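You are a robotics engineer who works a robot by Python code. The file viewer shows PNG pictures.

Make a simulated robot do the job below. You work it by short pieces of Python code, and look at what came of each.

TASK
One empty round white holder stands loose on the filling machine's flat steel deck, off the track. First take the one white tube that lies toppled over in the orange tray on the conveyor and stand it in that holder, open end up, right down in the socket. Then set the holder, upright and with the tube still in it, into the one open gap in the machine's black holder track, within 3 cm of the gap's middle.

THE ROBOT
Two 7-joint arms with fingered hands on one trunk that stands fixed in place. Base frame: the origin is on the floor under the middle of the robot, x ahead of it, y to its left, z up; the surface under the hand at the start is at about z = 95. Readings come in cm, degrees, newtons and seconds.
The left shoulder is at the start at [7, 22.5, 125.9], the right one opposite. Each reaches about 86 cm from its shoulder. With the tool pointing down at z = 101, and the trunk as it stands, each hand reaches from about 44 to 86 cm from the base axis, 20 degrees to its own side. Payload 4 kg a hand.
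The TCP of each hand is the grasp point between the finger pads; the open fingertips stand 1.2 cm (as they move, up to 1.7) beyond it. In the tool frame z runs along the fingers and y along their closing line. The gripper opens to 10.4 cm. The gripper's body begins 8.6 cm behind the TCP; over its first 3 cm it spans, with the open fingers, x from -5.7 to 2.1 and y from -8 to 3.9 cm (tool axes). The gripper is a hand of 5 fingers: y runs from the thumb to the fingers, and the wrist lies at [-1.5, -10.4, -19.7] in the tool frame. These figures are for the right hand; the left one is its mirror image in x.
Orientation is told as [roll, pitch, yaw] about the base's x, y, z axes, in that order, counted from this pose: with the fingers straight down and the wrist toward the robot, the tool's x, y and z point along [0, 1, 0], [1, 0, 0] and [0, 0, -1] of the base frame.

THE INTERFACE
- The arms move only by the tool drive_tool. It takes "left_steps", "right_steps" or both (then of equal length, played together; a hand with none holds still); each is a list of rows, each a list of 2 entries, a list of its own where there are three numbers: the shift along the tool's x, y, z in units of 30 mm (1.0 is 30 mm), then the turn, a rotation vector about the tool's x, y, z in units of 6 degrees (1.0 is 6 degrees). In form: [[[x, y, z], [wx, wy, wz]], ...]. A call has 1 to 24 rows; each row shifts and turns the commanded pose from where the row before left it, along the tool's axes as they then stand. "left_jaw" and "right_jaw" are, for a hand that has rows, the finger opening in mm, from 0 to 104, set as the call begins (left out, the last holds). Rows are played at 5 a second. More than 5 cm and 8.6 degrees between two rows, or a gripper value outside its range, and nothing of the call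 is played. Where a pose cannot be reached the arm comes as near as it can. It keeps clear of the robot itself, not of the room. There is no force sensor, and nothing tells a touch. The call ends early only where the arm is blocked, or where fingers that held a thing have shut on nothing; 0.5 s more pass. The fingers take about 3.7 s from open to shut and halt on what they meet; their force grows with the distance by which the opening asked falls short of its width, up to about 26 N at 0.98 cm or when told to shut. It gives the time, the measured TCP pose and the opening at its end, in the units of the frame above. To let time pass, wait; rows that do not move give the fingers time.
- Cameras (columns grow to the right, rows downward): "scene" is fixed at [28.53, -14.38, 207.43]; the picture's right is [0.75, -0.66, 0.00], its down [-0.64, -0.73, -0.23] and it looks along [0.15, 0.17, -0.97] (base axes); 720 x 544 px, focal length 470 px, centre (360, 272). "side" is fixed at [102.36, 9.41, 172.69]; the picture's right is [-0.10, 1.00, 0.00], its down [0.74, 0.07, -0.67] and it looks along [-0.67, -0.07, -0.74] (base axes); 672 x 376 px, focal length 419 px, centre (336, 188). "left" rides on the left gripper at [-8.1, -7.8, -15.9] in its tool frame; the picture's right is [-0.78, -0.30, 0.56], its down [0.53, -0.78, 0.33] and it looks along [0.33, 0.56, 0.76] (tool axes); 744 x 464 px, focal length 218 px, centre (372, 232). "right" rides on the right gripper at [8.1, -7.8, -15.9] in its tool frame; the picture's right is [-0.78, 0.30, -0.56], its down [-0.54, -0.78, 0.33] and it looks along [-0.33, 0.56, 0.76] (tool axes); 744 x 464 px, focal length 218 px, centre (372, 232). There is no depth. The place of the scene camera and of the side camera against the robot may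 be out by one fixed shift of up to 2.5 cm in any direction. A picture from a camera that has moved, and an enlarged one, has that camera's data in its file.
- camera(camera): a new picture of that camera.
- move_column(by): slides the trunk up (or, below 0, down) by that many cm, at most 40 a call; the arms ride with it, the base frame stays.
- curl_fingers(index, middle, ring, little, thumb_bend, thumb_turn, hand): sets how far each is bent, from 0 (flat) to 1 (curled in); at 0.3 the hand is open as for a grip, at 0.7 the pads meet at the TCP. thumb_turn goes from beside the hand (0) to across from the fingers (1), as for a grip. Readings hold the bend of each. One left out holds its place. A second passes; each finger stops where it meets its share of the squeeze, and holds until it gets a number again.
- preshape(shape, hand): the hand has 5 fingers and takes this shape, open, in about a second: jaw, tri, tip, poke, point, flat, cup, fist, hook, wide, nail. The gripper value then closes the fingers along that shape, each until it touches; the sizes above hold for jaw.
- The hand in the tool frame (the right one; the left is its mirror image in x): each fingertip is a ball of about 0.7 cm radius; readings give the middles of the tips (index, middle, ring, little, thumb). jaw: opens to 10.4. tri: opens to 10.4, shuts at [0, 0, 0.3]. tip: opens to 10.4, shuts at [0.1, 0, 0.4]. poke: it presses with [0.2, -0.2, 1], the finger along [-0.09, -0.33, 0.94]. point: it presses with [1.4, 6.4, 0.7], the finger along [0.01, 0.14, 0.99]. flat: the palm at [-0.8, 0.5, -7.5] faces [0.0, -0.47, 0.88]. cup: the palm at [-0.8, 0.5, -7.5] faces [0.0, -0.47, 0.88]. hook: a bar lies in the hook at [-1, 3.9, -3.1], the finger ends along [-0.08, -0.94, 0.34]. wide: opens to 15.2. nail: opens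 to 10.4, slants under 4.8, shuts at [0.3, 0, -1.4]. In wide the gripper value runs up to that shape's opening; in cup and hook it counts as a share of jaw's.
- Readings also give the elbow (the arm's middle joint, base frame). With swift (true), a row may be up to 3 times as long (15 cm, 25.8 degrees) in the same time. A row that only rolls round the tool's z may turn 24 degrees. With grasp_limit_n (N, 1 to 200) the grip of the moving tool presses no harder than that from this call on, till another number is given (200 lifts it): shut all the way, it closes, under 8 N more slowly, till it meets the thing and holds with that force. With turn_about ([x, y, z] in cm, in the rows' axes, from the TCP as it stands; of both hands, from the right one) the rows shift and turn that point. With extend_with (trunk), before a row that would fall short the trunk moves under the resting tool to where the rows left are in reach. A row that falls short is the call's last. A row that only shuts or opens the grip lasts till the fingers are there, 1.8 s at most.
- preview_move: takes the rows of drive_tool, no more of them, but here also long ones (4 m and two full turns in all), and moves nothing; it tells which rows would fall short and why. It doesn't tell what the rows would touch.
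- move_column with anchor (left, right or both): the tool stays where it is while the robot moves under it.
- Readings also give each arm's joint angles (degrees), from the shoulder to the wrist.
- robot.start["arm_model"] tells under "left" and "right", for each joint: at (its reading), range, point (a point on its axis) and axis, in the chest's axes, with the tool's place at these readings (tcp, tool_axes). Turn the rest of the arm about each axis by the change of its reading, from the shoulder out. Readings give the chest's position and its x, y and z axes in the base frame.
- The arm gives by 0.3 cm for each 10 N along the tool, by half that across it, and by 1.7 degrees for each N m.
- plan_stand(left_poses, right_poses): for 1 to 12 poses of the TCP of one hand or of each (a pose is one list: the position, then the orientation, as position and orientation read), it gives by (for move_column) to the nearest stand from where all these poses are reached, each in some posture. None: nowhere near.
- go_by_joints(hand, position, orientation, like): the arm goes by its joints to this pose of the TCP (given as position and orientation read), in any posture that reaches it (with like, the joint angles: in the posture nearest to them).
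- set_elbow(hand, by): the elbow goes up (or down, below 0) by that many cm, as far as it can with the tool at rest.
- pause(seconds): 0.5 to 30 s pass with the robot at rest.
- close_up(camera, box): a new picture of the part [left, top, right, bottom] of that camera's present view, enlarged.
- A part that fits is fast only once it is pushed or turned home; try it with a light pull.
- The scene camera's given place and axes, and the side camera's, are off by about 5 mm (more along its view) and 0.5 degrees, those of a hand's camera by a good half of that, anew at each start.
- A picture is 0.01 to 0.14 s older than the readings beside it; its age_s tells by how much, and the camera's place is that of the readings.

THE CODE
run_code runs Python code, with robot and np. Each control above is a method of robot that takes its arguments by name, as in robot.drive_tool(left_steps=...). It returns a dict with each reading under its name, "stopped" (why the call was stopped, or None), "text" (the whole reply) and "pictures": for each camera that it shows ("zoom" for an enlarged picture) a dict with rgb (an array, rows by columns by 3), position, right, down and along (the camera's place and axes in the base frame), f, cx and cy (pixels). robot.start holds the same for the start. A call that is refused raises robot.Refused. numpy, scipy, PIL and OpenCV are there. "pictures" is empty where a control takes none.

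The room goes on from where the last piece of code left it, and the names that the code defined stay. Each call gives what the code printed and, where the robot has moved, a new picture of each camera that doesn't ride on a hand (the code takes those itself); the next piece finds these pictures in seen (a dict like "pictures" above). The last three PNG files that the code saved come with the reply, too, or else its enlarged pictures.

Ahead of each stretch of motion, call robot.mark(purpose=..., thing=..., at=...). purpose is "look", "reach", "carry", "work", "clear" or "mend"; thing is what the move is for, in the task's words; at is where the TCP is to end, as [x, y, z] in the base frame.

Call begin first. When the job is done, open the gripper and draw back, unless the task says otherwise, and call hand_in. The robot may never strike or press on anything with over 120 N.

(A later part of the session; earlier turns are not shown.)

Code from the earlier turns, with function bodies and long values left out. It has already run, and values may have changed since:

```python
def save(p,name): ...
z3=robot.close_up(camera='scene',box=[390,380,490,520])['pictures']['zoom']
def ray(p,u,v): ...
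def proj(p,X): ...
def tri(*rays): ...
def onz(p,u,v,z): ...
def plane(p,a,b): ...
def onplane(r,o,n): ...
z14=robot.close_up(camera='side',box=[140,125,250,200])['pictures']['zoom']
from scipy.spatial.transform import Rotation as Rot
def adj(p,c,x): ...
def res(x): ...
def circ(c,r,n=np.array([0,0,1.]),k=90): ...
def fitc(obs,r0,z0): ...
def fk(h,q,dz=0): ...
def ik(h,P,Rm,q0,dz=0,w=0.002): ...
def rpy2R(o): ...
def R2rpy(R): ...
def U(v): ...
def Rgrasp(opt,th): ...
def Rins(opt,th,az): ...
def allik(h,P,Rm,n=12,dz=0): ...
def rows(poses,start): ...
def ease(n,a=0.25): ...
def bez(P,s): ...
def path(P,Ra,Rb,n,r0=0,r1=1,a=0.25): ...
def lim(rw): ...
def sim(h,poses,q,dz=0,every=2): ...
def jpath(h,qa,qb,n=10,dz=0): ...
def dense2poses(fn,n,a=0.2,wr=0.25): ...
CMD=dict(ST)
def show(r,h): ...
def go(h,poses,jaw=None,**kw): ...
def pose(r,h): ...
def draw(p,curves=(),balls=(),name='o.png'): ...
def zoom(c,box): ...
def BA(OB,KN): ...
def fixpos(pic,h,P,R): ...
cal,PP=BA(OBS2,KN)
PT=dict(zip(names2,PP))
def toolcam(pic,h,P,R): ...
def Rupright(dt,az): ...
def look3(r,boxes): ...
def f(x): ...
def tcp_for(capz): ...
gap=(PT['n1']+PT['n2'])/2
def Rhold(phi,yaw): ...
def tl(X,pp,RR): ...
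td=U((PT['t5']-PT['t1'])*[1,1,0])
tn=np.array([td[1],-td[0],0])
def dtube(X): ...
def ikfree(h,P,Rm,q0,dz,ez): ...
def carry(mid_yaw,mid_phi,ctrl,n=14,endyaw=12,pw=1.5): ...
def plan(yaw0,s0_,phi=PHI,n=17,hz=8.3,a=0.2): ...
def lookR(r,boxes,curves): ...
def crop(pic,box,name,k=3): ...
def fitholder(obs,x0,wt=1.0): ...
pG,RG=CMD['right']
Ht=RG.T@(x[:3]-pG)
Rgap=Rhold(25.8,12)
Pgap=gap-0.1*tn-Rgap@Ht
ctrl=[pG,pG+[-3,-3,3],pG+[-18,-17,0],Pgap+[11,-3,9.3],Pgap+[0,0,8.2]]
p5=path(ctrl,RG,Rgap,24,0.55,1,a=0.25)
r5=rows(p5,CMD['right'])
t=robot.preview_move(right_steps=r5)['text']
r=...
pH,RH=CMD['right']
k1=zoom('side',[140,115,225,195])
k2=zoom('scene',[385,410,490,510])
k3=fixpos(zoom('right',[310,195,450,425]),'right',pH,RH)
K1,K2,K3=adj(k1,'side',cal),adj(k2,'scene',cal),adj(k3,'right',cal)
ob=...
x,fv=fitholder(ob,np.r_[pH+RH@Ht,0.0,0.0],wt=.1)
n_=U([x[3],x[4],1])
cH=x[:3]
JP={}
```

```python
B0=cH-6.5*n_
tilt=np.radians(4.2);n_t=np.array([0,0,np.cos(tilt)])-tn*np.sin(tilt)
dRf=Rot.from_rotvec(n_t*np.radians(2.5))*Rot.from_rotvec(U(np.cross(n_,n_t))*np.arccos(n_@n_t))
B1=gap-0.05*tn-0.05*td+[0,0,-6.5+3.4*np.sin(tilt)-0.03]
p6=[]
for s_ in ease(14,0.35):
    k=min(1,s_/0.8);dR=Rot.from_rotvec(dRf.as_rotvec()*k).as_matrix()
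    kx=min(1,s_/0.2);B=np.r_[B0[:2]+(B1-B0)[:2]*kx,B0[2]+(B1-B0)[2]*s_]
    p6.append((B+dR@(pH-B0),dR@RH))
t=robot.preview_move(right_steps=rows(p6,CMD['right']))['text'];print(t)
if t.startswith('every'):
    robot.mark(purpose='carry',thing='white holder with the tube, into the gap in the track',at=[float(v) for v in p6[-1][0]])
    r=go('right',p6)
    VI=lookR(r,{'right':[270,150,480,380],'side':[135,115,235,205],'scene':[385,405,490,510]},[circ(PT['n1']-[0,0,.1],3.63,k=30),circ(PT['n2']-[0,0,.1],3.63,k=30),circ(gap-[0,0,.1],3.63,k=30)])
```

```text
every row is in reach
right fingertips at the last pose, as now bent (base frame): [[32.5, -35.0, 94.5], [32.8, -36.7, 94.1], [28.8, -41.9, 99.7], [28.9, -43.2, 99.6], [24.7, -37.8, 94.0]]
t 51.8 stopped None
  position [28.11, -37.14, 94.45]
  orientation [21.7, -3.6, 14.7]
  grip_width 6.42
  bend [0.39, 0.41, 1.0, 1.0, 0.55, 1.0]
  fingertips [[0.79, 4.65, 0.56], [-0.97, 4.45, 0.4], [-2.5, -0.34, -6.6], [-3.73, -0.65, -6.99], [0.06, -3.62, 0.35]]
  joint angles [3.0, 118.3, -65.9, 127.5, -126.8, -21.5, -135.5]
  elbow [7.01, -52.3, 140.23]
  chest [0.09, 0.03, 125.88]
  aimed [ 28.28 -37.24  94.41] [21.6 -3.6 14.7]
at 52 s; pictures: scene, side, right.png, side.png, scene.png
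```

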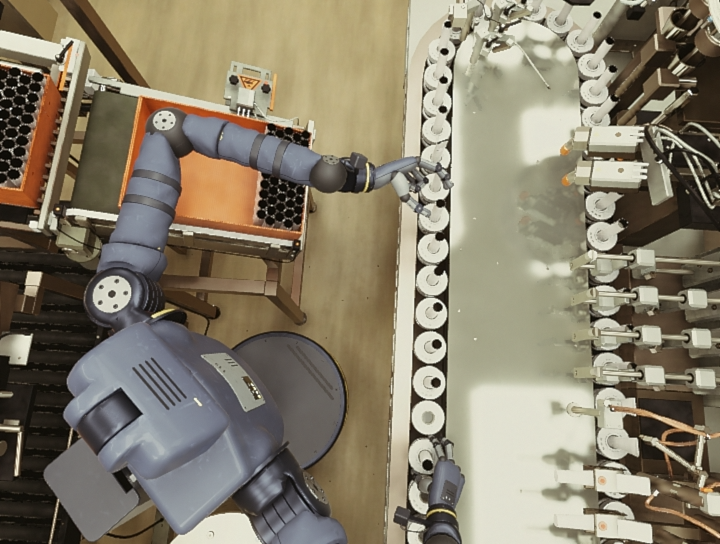

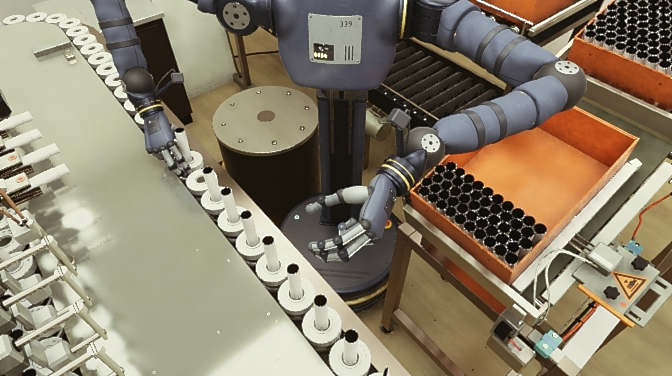

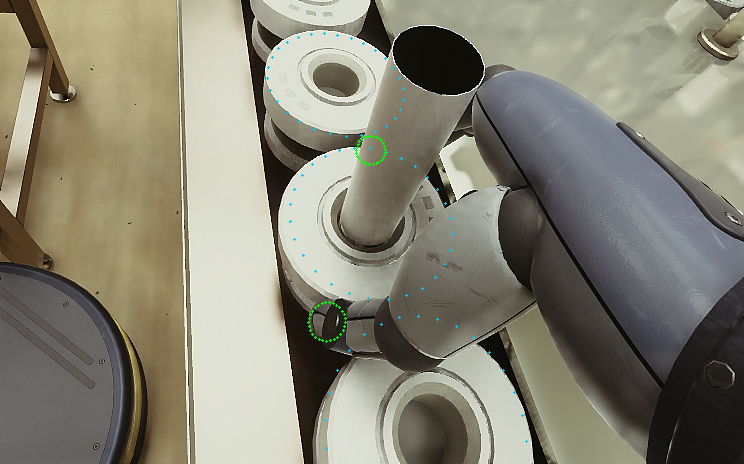

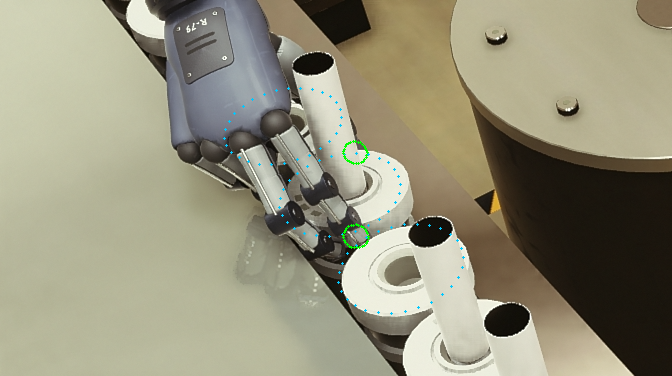

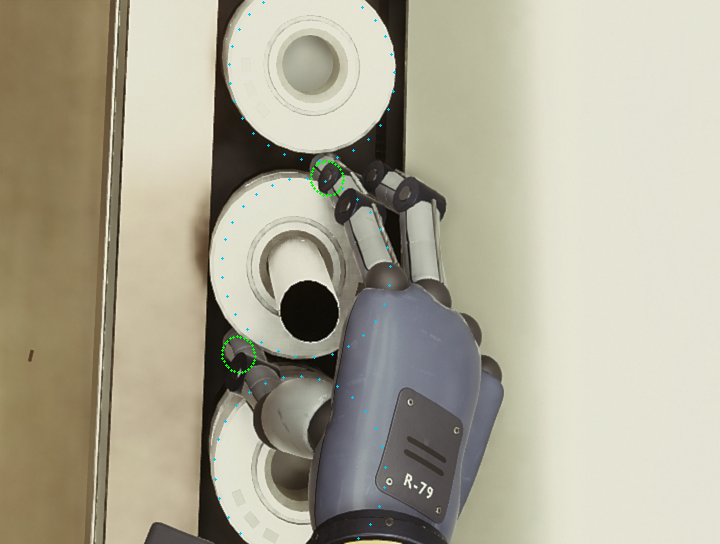

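```python
pI,RI=CMD['right'];Pend=pI+[5,-9,17]
robot.mark(purpose='clear',thing='white holder with the tube',at=[float(v) for v in Pend])
r=robot.curl_fingers(index=0.37,middle=0.38,thumb_bend=0.42,hand='right');show(r,'right')
VJ=lookR(r,{'right':[270,150,480,380],'side':[135,115,235,205],'scene':[385,405,490,510]},[circ(PT['n1']-[0,0,.1],3.63,k=30),circ(PT['n2']-[0,0,.1],3.63,k=30),circ(gap-[0,0,.1],3.63,k=30)])
```

```text
t 53.1 stopped None
  position [28.12, -37.14, 94.5]
  orientation [21.6, -3.6, 14.6]
  grip_width 8.89
  bend [0.32, 0.39, 1.0, 1.0, 0.41, 1.0]
  fingertips [[0.9, 5.63, 0.4], [-1.03, 4.86, 0.43], [-2.5, -0.34, -6.6], [-3.73, -0.65, -6.99], [-0.64, -4.74, 0.19]]
  joint angles [3.1, 118.4, -65.8, 127.6, -126.8, -21.3, -135.4]
  elbow [6.91, -52.16, 140.01]
  chest [0.06, 0.03, 125.89]
at 53 s; pictures: scene, side, right.png, side.png, scene.png
```

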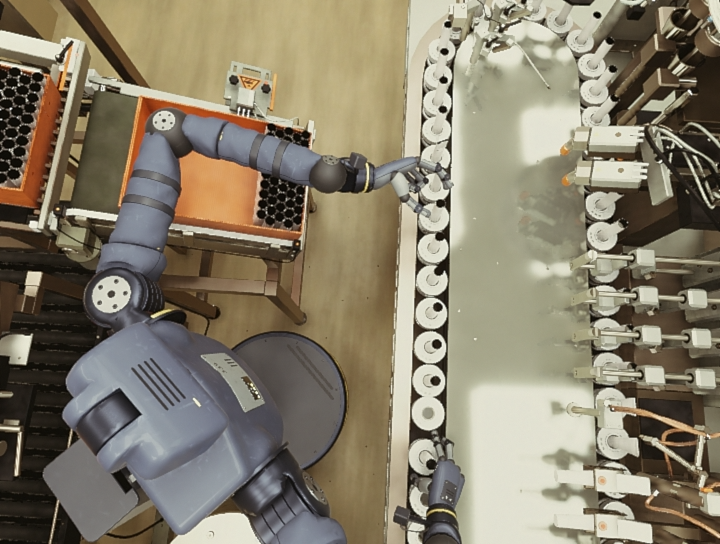

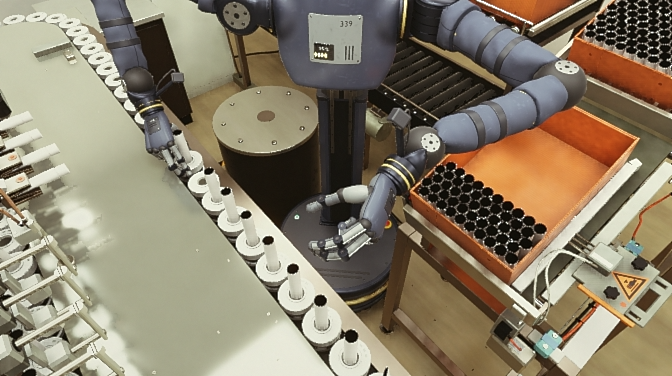

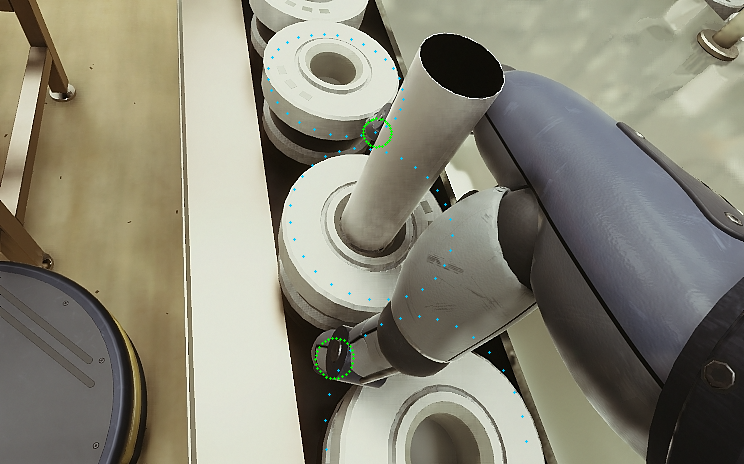

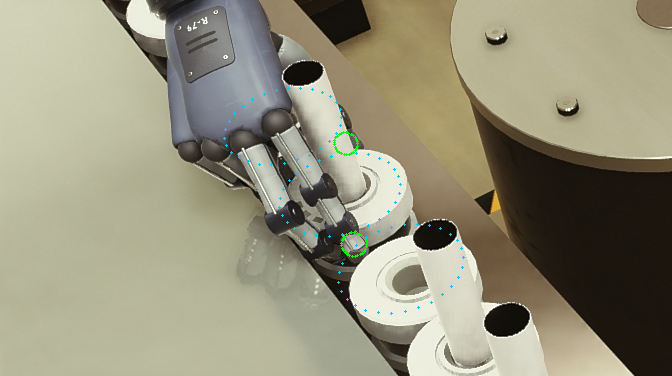

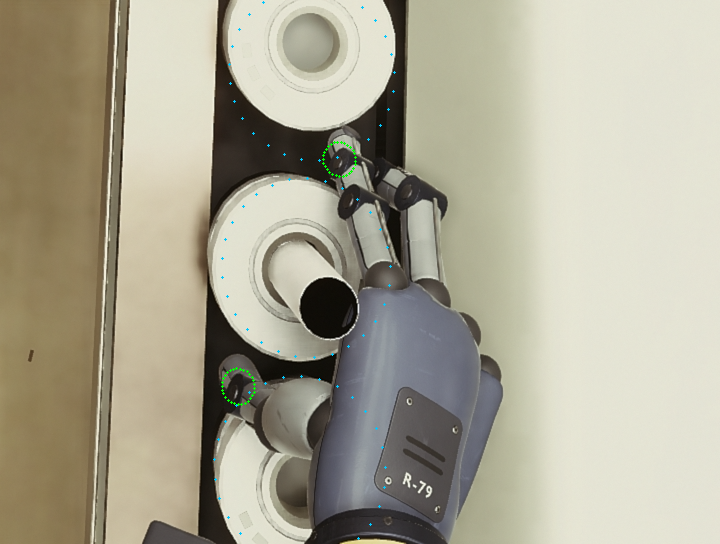

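```python
Pend=pI+[11,-11,19]
p7=path([pI,pI+[0,0,5],pI+[0,-1,9],pI+[3,-8,14],Pend],RI,RI,15,a=0.45)
t=robot.preview_move(right_steps=rows(p7,CMD['right']))['text'];print(t,lim(rows(p7,CMD['right'])))
for pp,_ in p7: print(pp-pI,end=' ')
if t.startswith('every'):
    robot.mark(purpose='clear',thing='white holder with the tube',at=[float(v) for v in Pend])
    r=go('right',p7)
    u=proj(robot.camera(camera='right')['pictures']['right'],gap);print(u)
    VK=lookR(r,{'right':[max(0,int(u[0]-110)),max(0,int(u[1]-110)),int(u[0]+110),min(464,int(u[1]+100))],'side':[135,115,235,205],'scene':[385,385,490,525]},[circ(PT['n1']-[0,0,.1],3.63,k=30),circ(PT['n2']-[0,0,.1],3.63,k=30),circ(gap-[0,0,.1],3.63,k=30)])
```

```text
every row is in reach
right fingertips at the last pose, as now bent (base frame): [[44.7, -45.8, 113.9], [44.1, -47.7, 113.0], [39.8, -53.0, 118.6], [39.9, -54.3, 118.5], [34.9, -49.8, 112.8]] (np.float64(2.9755082751715354), np.float64(6.1070632771791546e-15))
[ 0.   -0.    0.33] [ 0.   -0.02  0.97] [ 0.01 -0.07  1.9 ] [ 0.05 -0.23  3.11] [ 0.17 -0.59  4.6 ] [ 0.45 -1.27  6.36] [ 1.03 -2.38  8.32] [ 1.94 -3.83 10.31] [ 3.28 -5.54 12.34] [ 4.89 -7.2  14.2 ] [ 6.57 -8.59 15.78] [ 8.16 -9.64 17.05] [  9.5  -10.36  18.02] [ 10.48 -10.79  18.67] [ 11. -11.  19.] t 56.9 stopped None
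  position [39.55, -48.27, 113.38]
  orientation [21.6, -3.5, 14.6]
  grip_width 8.84
  bend [0.29, 0.38, 1.0, 1.0, 0.43, 1.0]
  fingertips [[0.89, 5.96, 0.26], [-1.1, 4.91, 0.37], [-2.5, -0.34, -6.6], [-3.73, -0.65, -6.99], [-0.5, -4.4, 0.2]]
  joint angles [-10.7, 143.2, -47.7, 100.5, -142.2, -54.8, -88.7]
  elbow [13.2, -43.29, 150.78]
  chest [0.07, 0.04, 125.87]
  aimed [ 39.28 -48.24 113.41] [21.6 -3.6 14.7]
[226.73 336.13]
at 57 s; pictures: scene, side, right.png, side.png, scene.png
```

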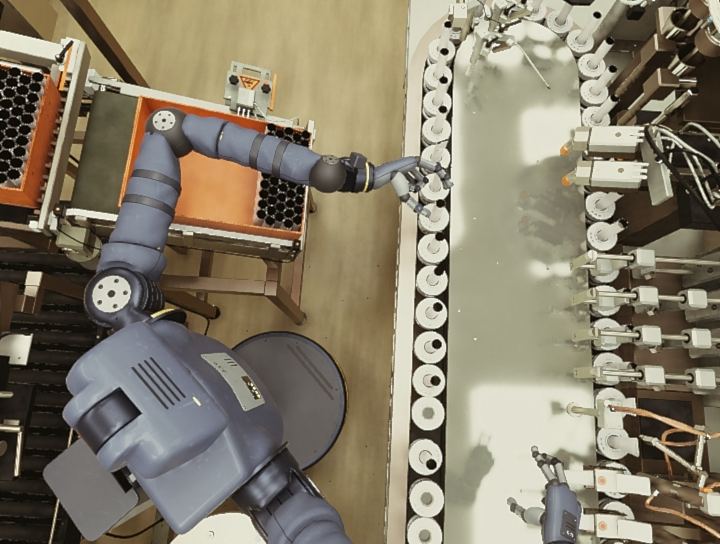

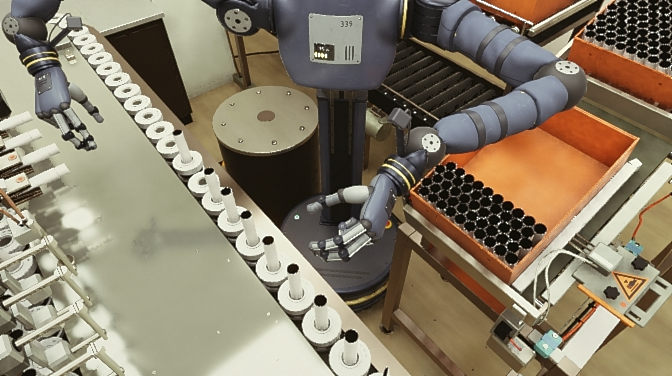

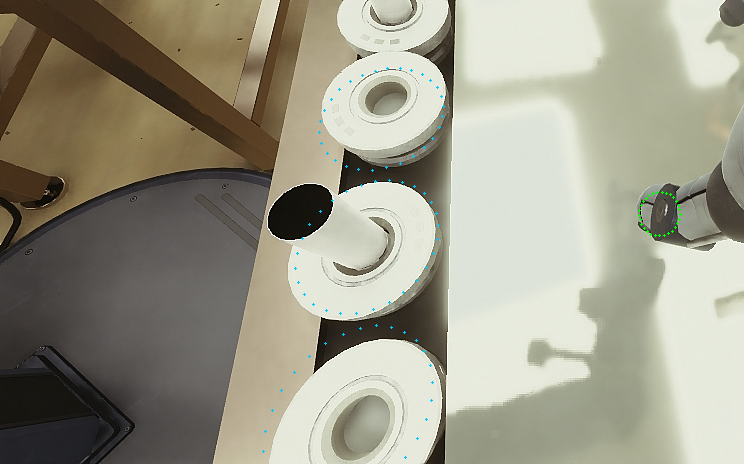

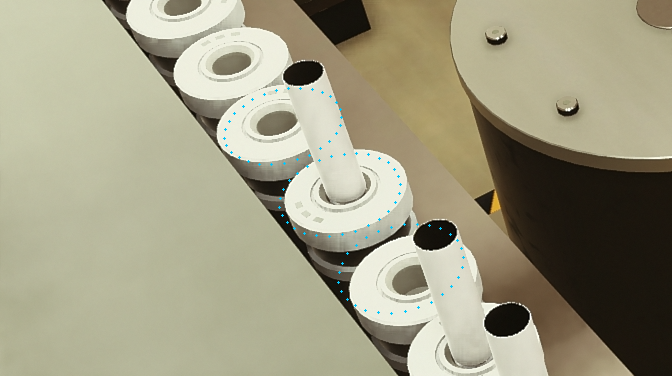

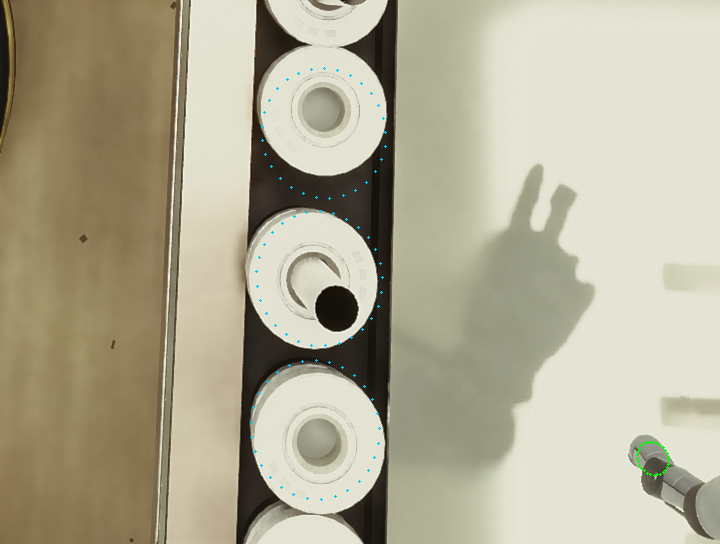

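```python
Q={c:adj(VK[c],c,cal) for c in VK};Q['right']=adj(fixpos(VK['right'],'right',*CMD['right']),'right',cal)
tp,e=tri(ray(Q['scene'],336,308),ray(Q['side'],303,73));print('top',tp,e,tri(ray(Q['scene'],336,308),ray(Q['side'],303,73),ray(Q['right'],300,211)))
ct,e=tri(ray(Q['scene'],313,281),ray(Q['side'],346,190));print('ctr',ct,e,ct-gap,'along',(ct-gap)@td,'across',(ct-gap)@tn)
print('tube',tp-ct,np.degrees(np.arctan(np.linalg.norm((tp-ct)[:2])/(tp-ct)[2])))
print('n1',tri(ray(Q['scene'],324,109),ray(Q['side'],414,277))[0]-PT['n1'],'n2',tri(ray(Q['scene'],321,443),ray(Q['side'],278,121))[0]-PT['n2'])
f1=zoom('scene',[390,422,480,490]);f2=zoom('side',[150,122,220,185]);f3=fixpos(zoom('right',[165,295,275,380]),'right',*CMD['right'])
for nm,c,y in (('a','scene',f1),('b','side',f2),('c','right',f3)):
    save(y,nm+'.png')
```

```text
top [ 28.77 -36.82 104.2 ] [0.0, 0.0] (array([ 28.66, -36.85, 104.14]), [0.1, 0.03, 0.12])
ctr [ 28.79 -36.87  94.76] [0.03, 0.03] [-0.4   0.17 -0.15] along -0.16552893121456824 across -0.40364302400641444
tube [-0.02  0.05  9.44] 0.3389288800297218
n1 [0.89 1.05 0.14] n2 [-0.3  -0.62 -0.05]
at 57 s; pictures: a.png, b.png, c.png
```

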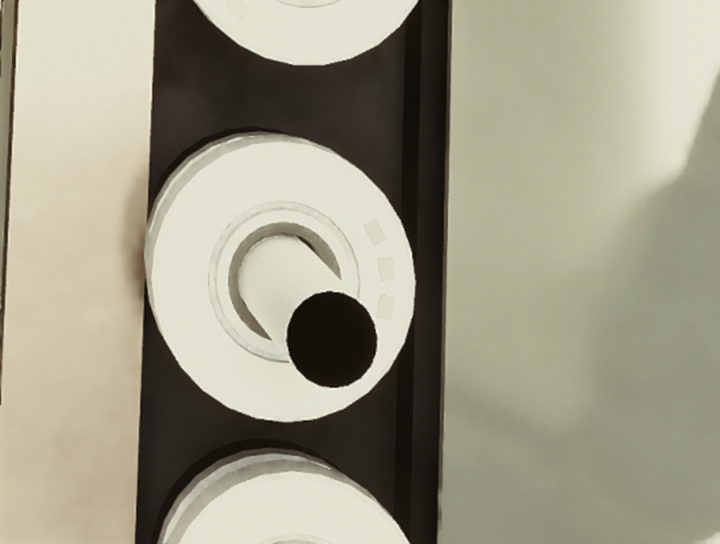

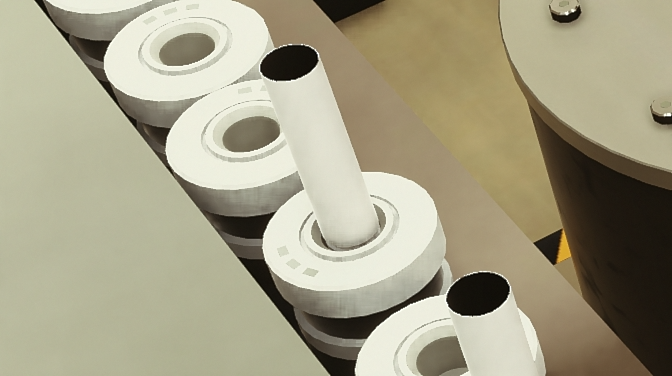

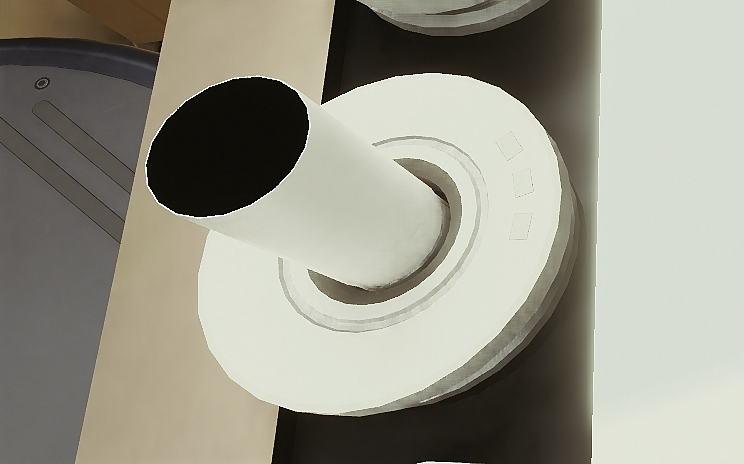

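Request:
hand_in()

```text
Handed in.
```

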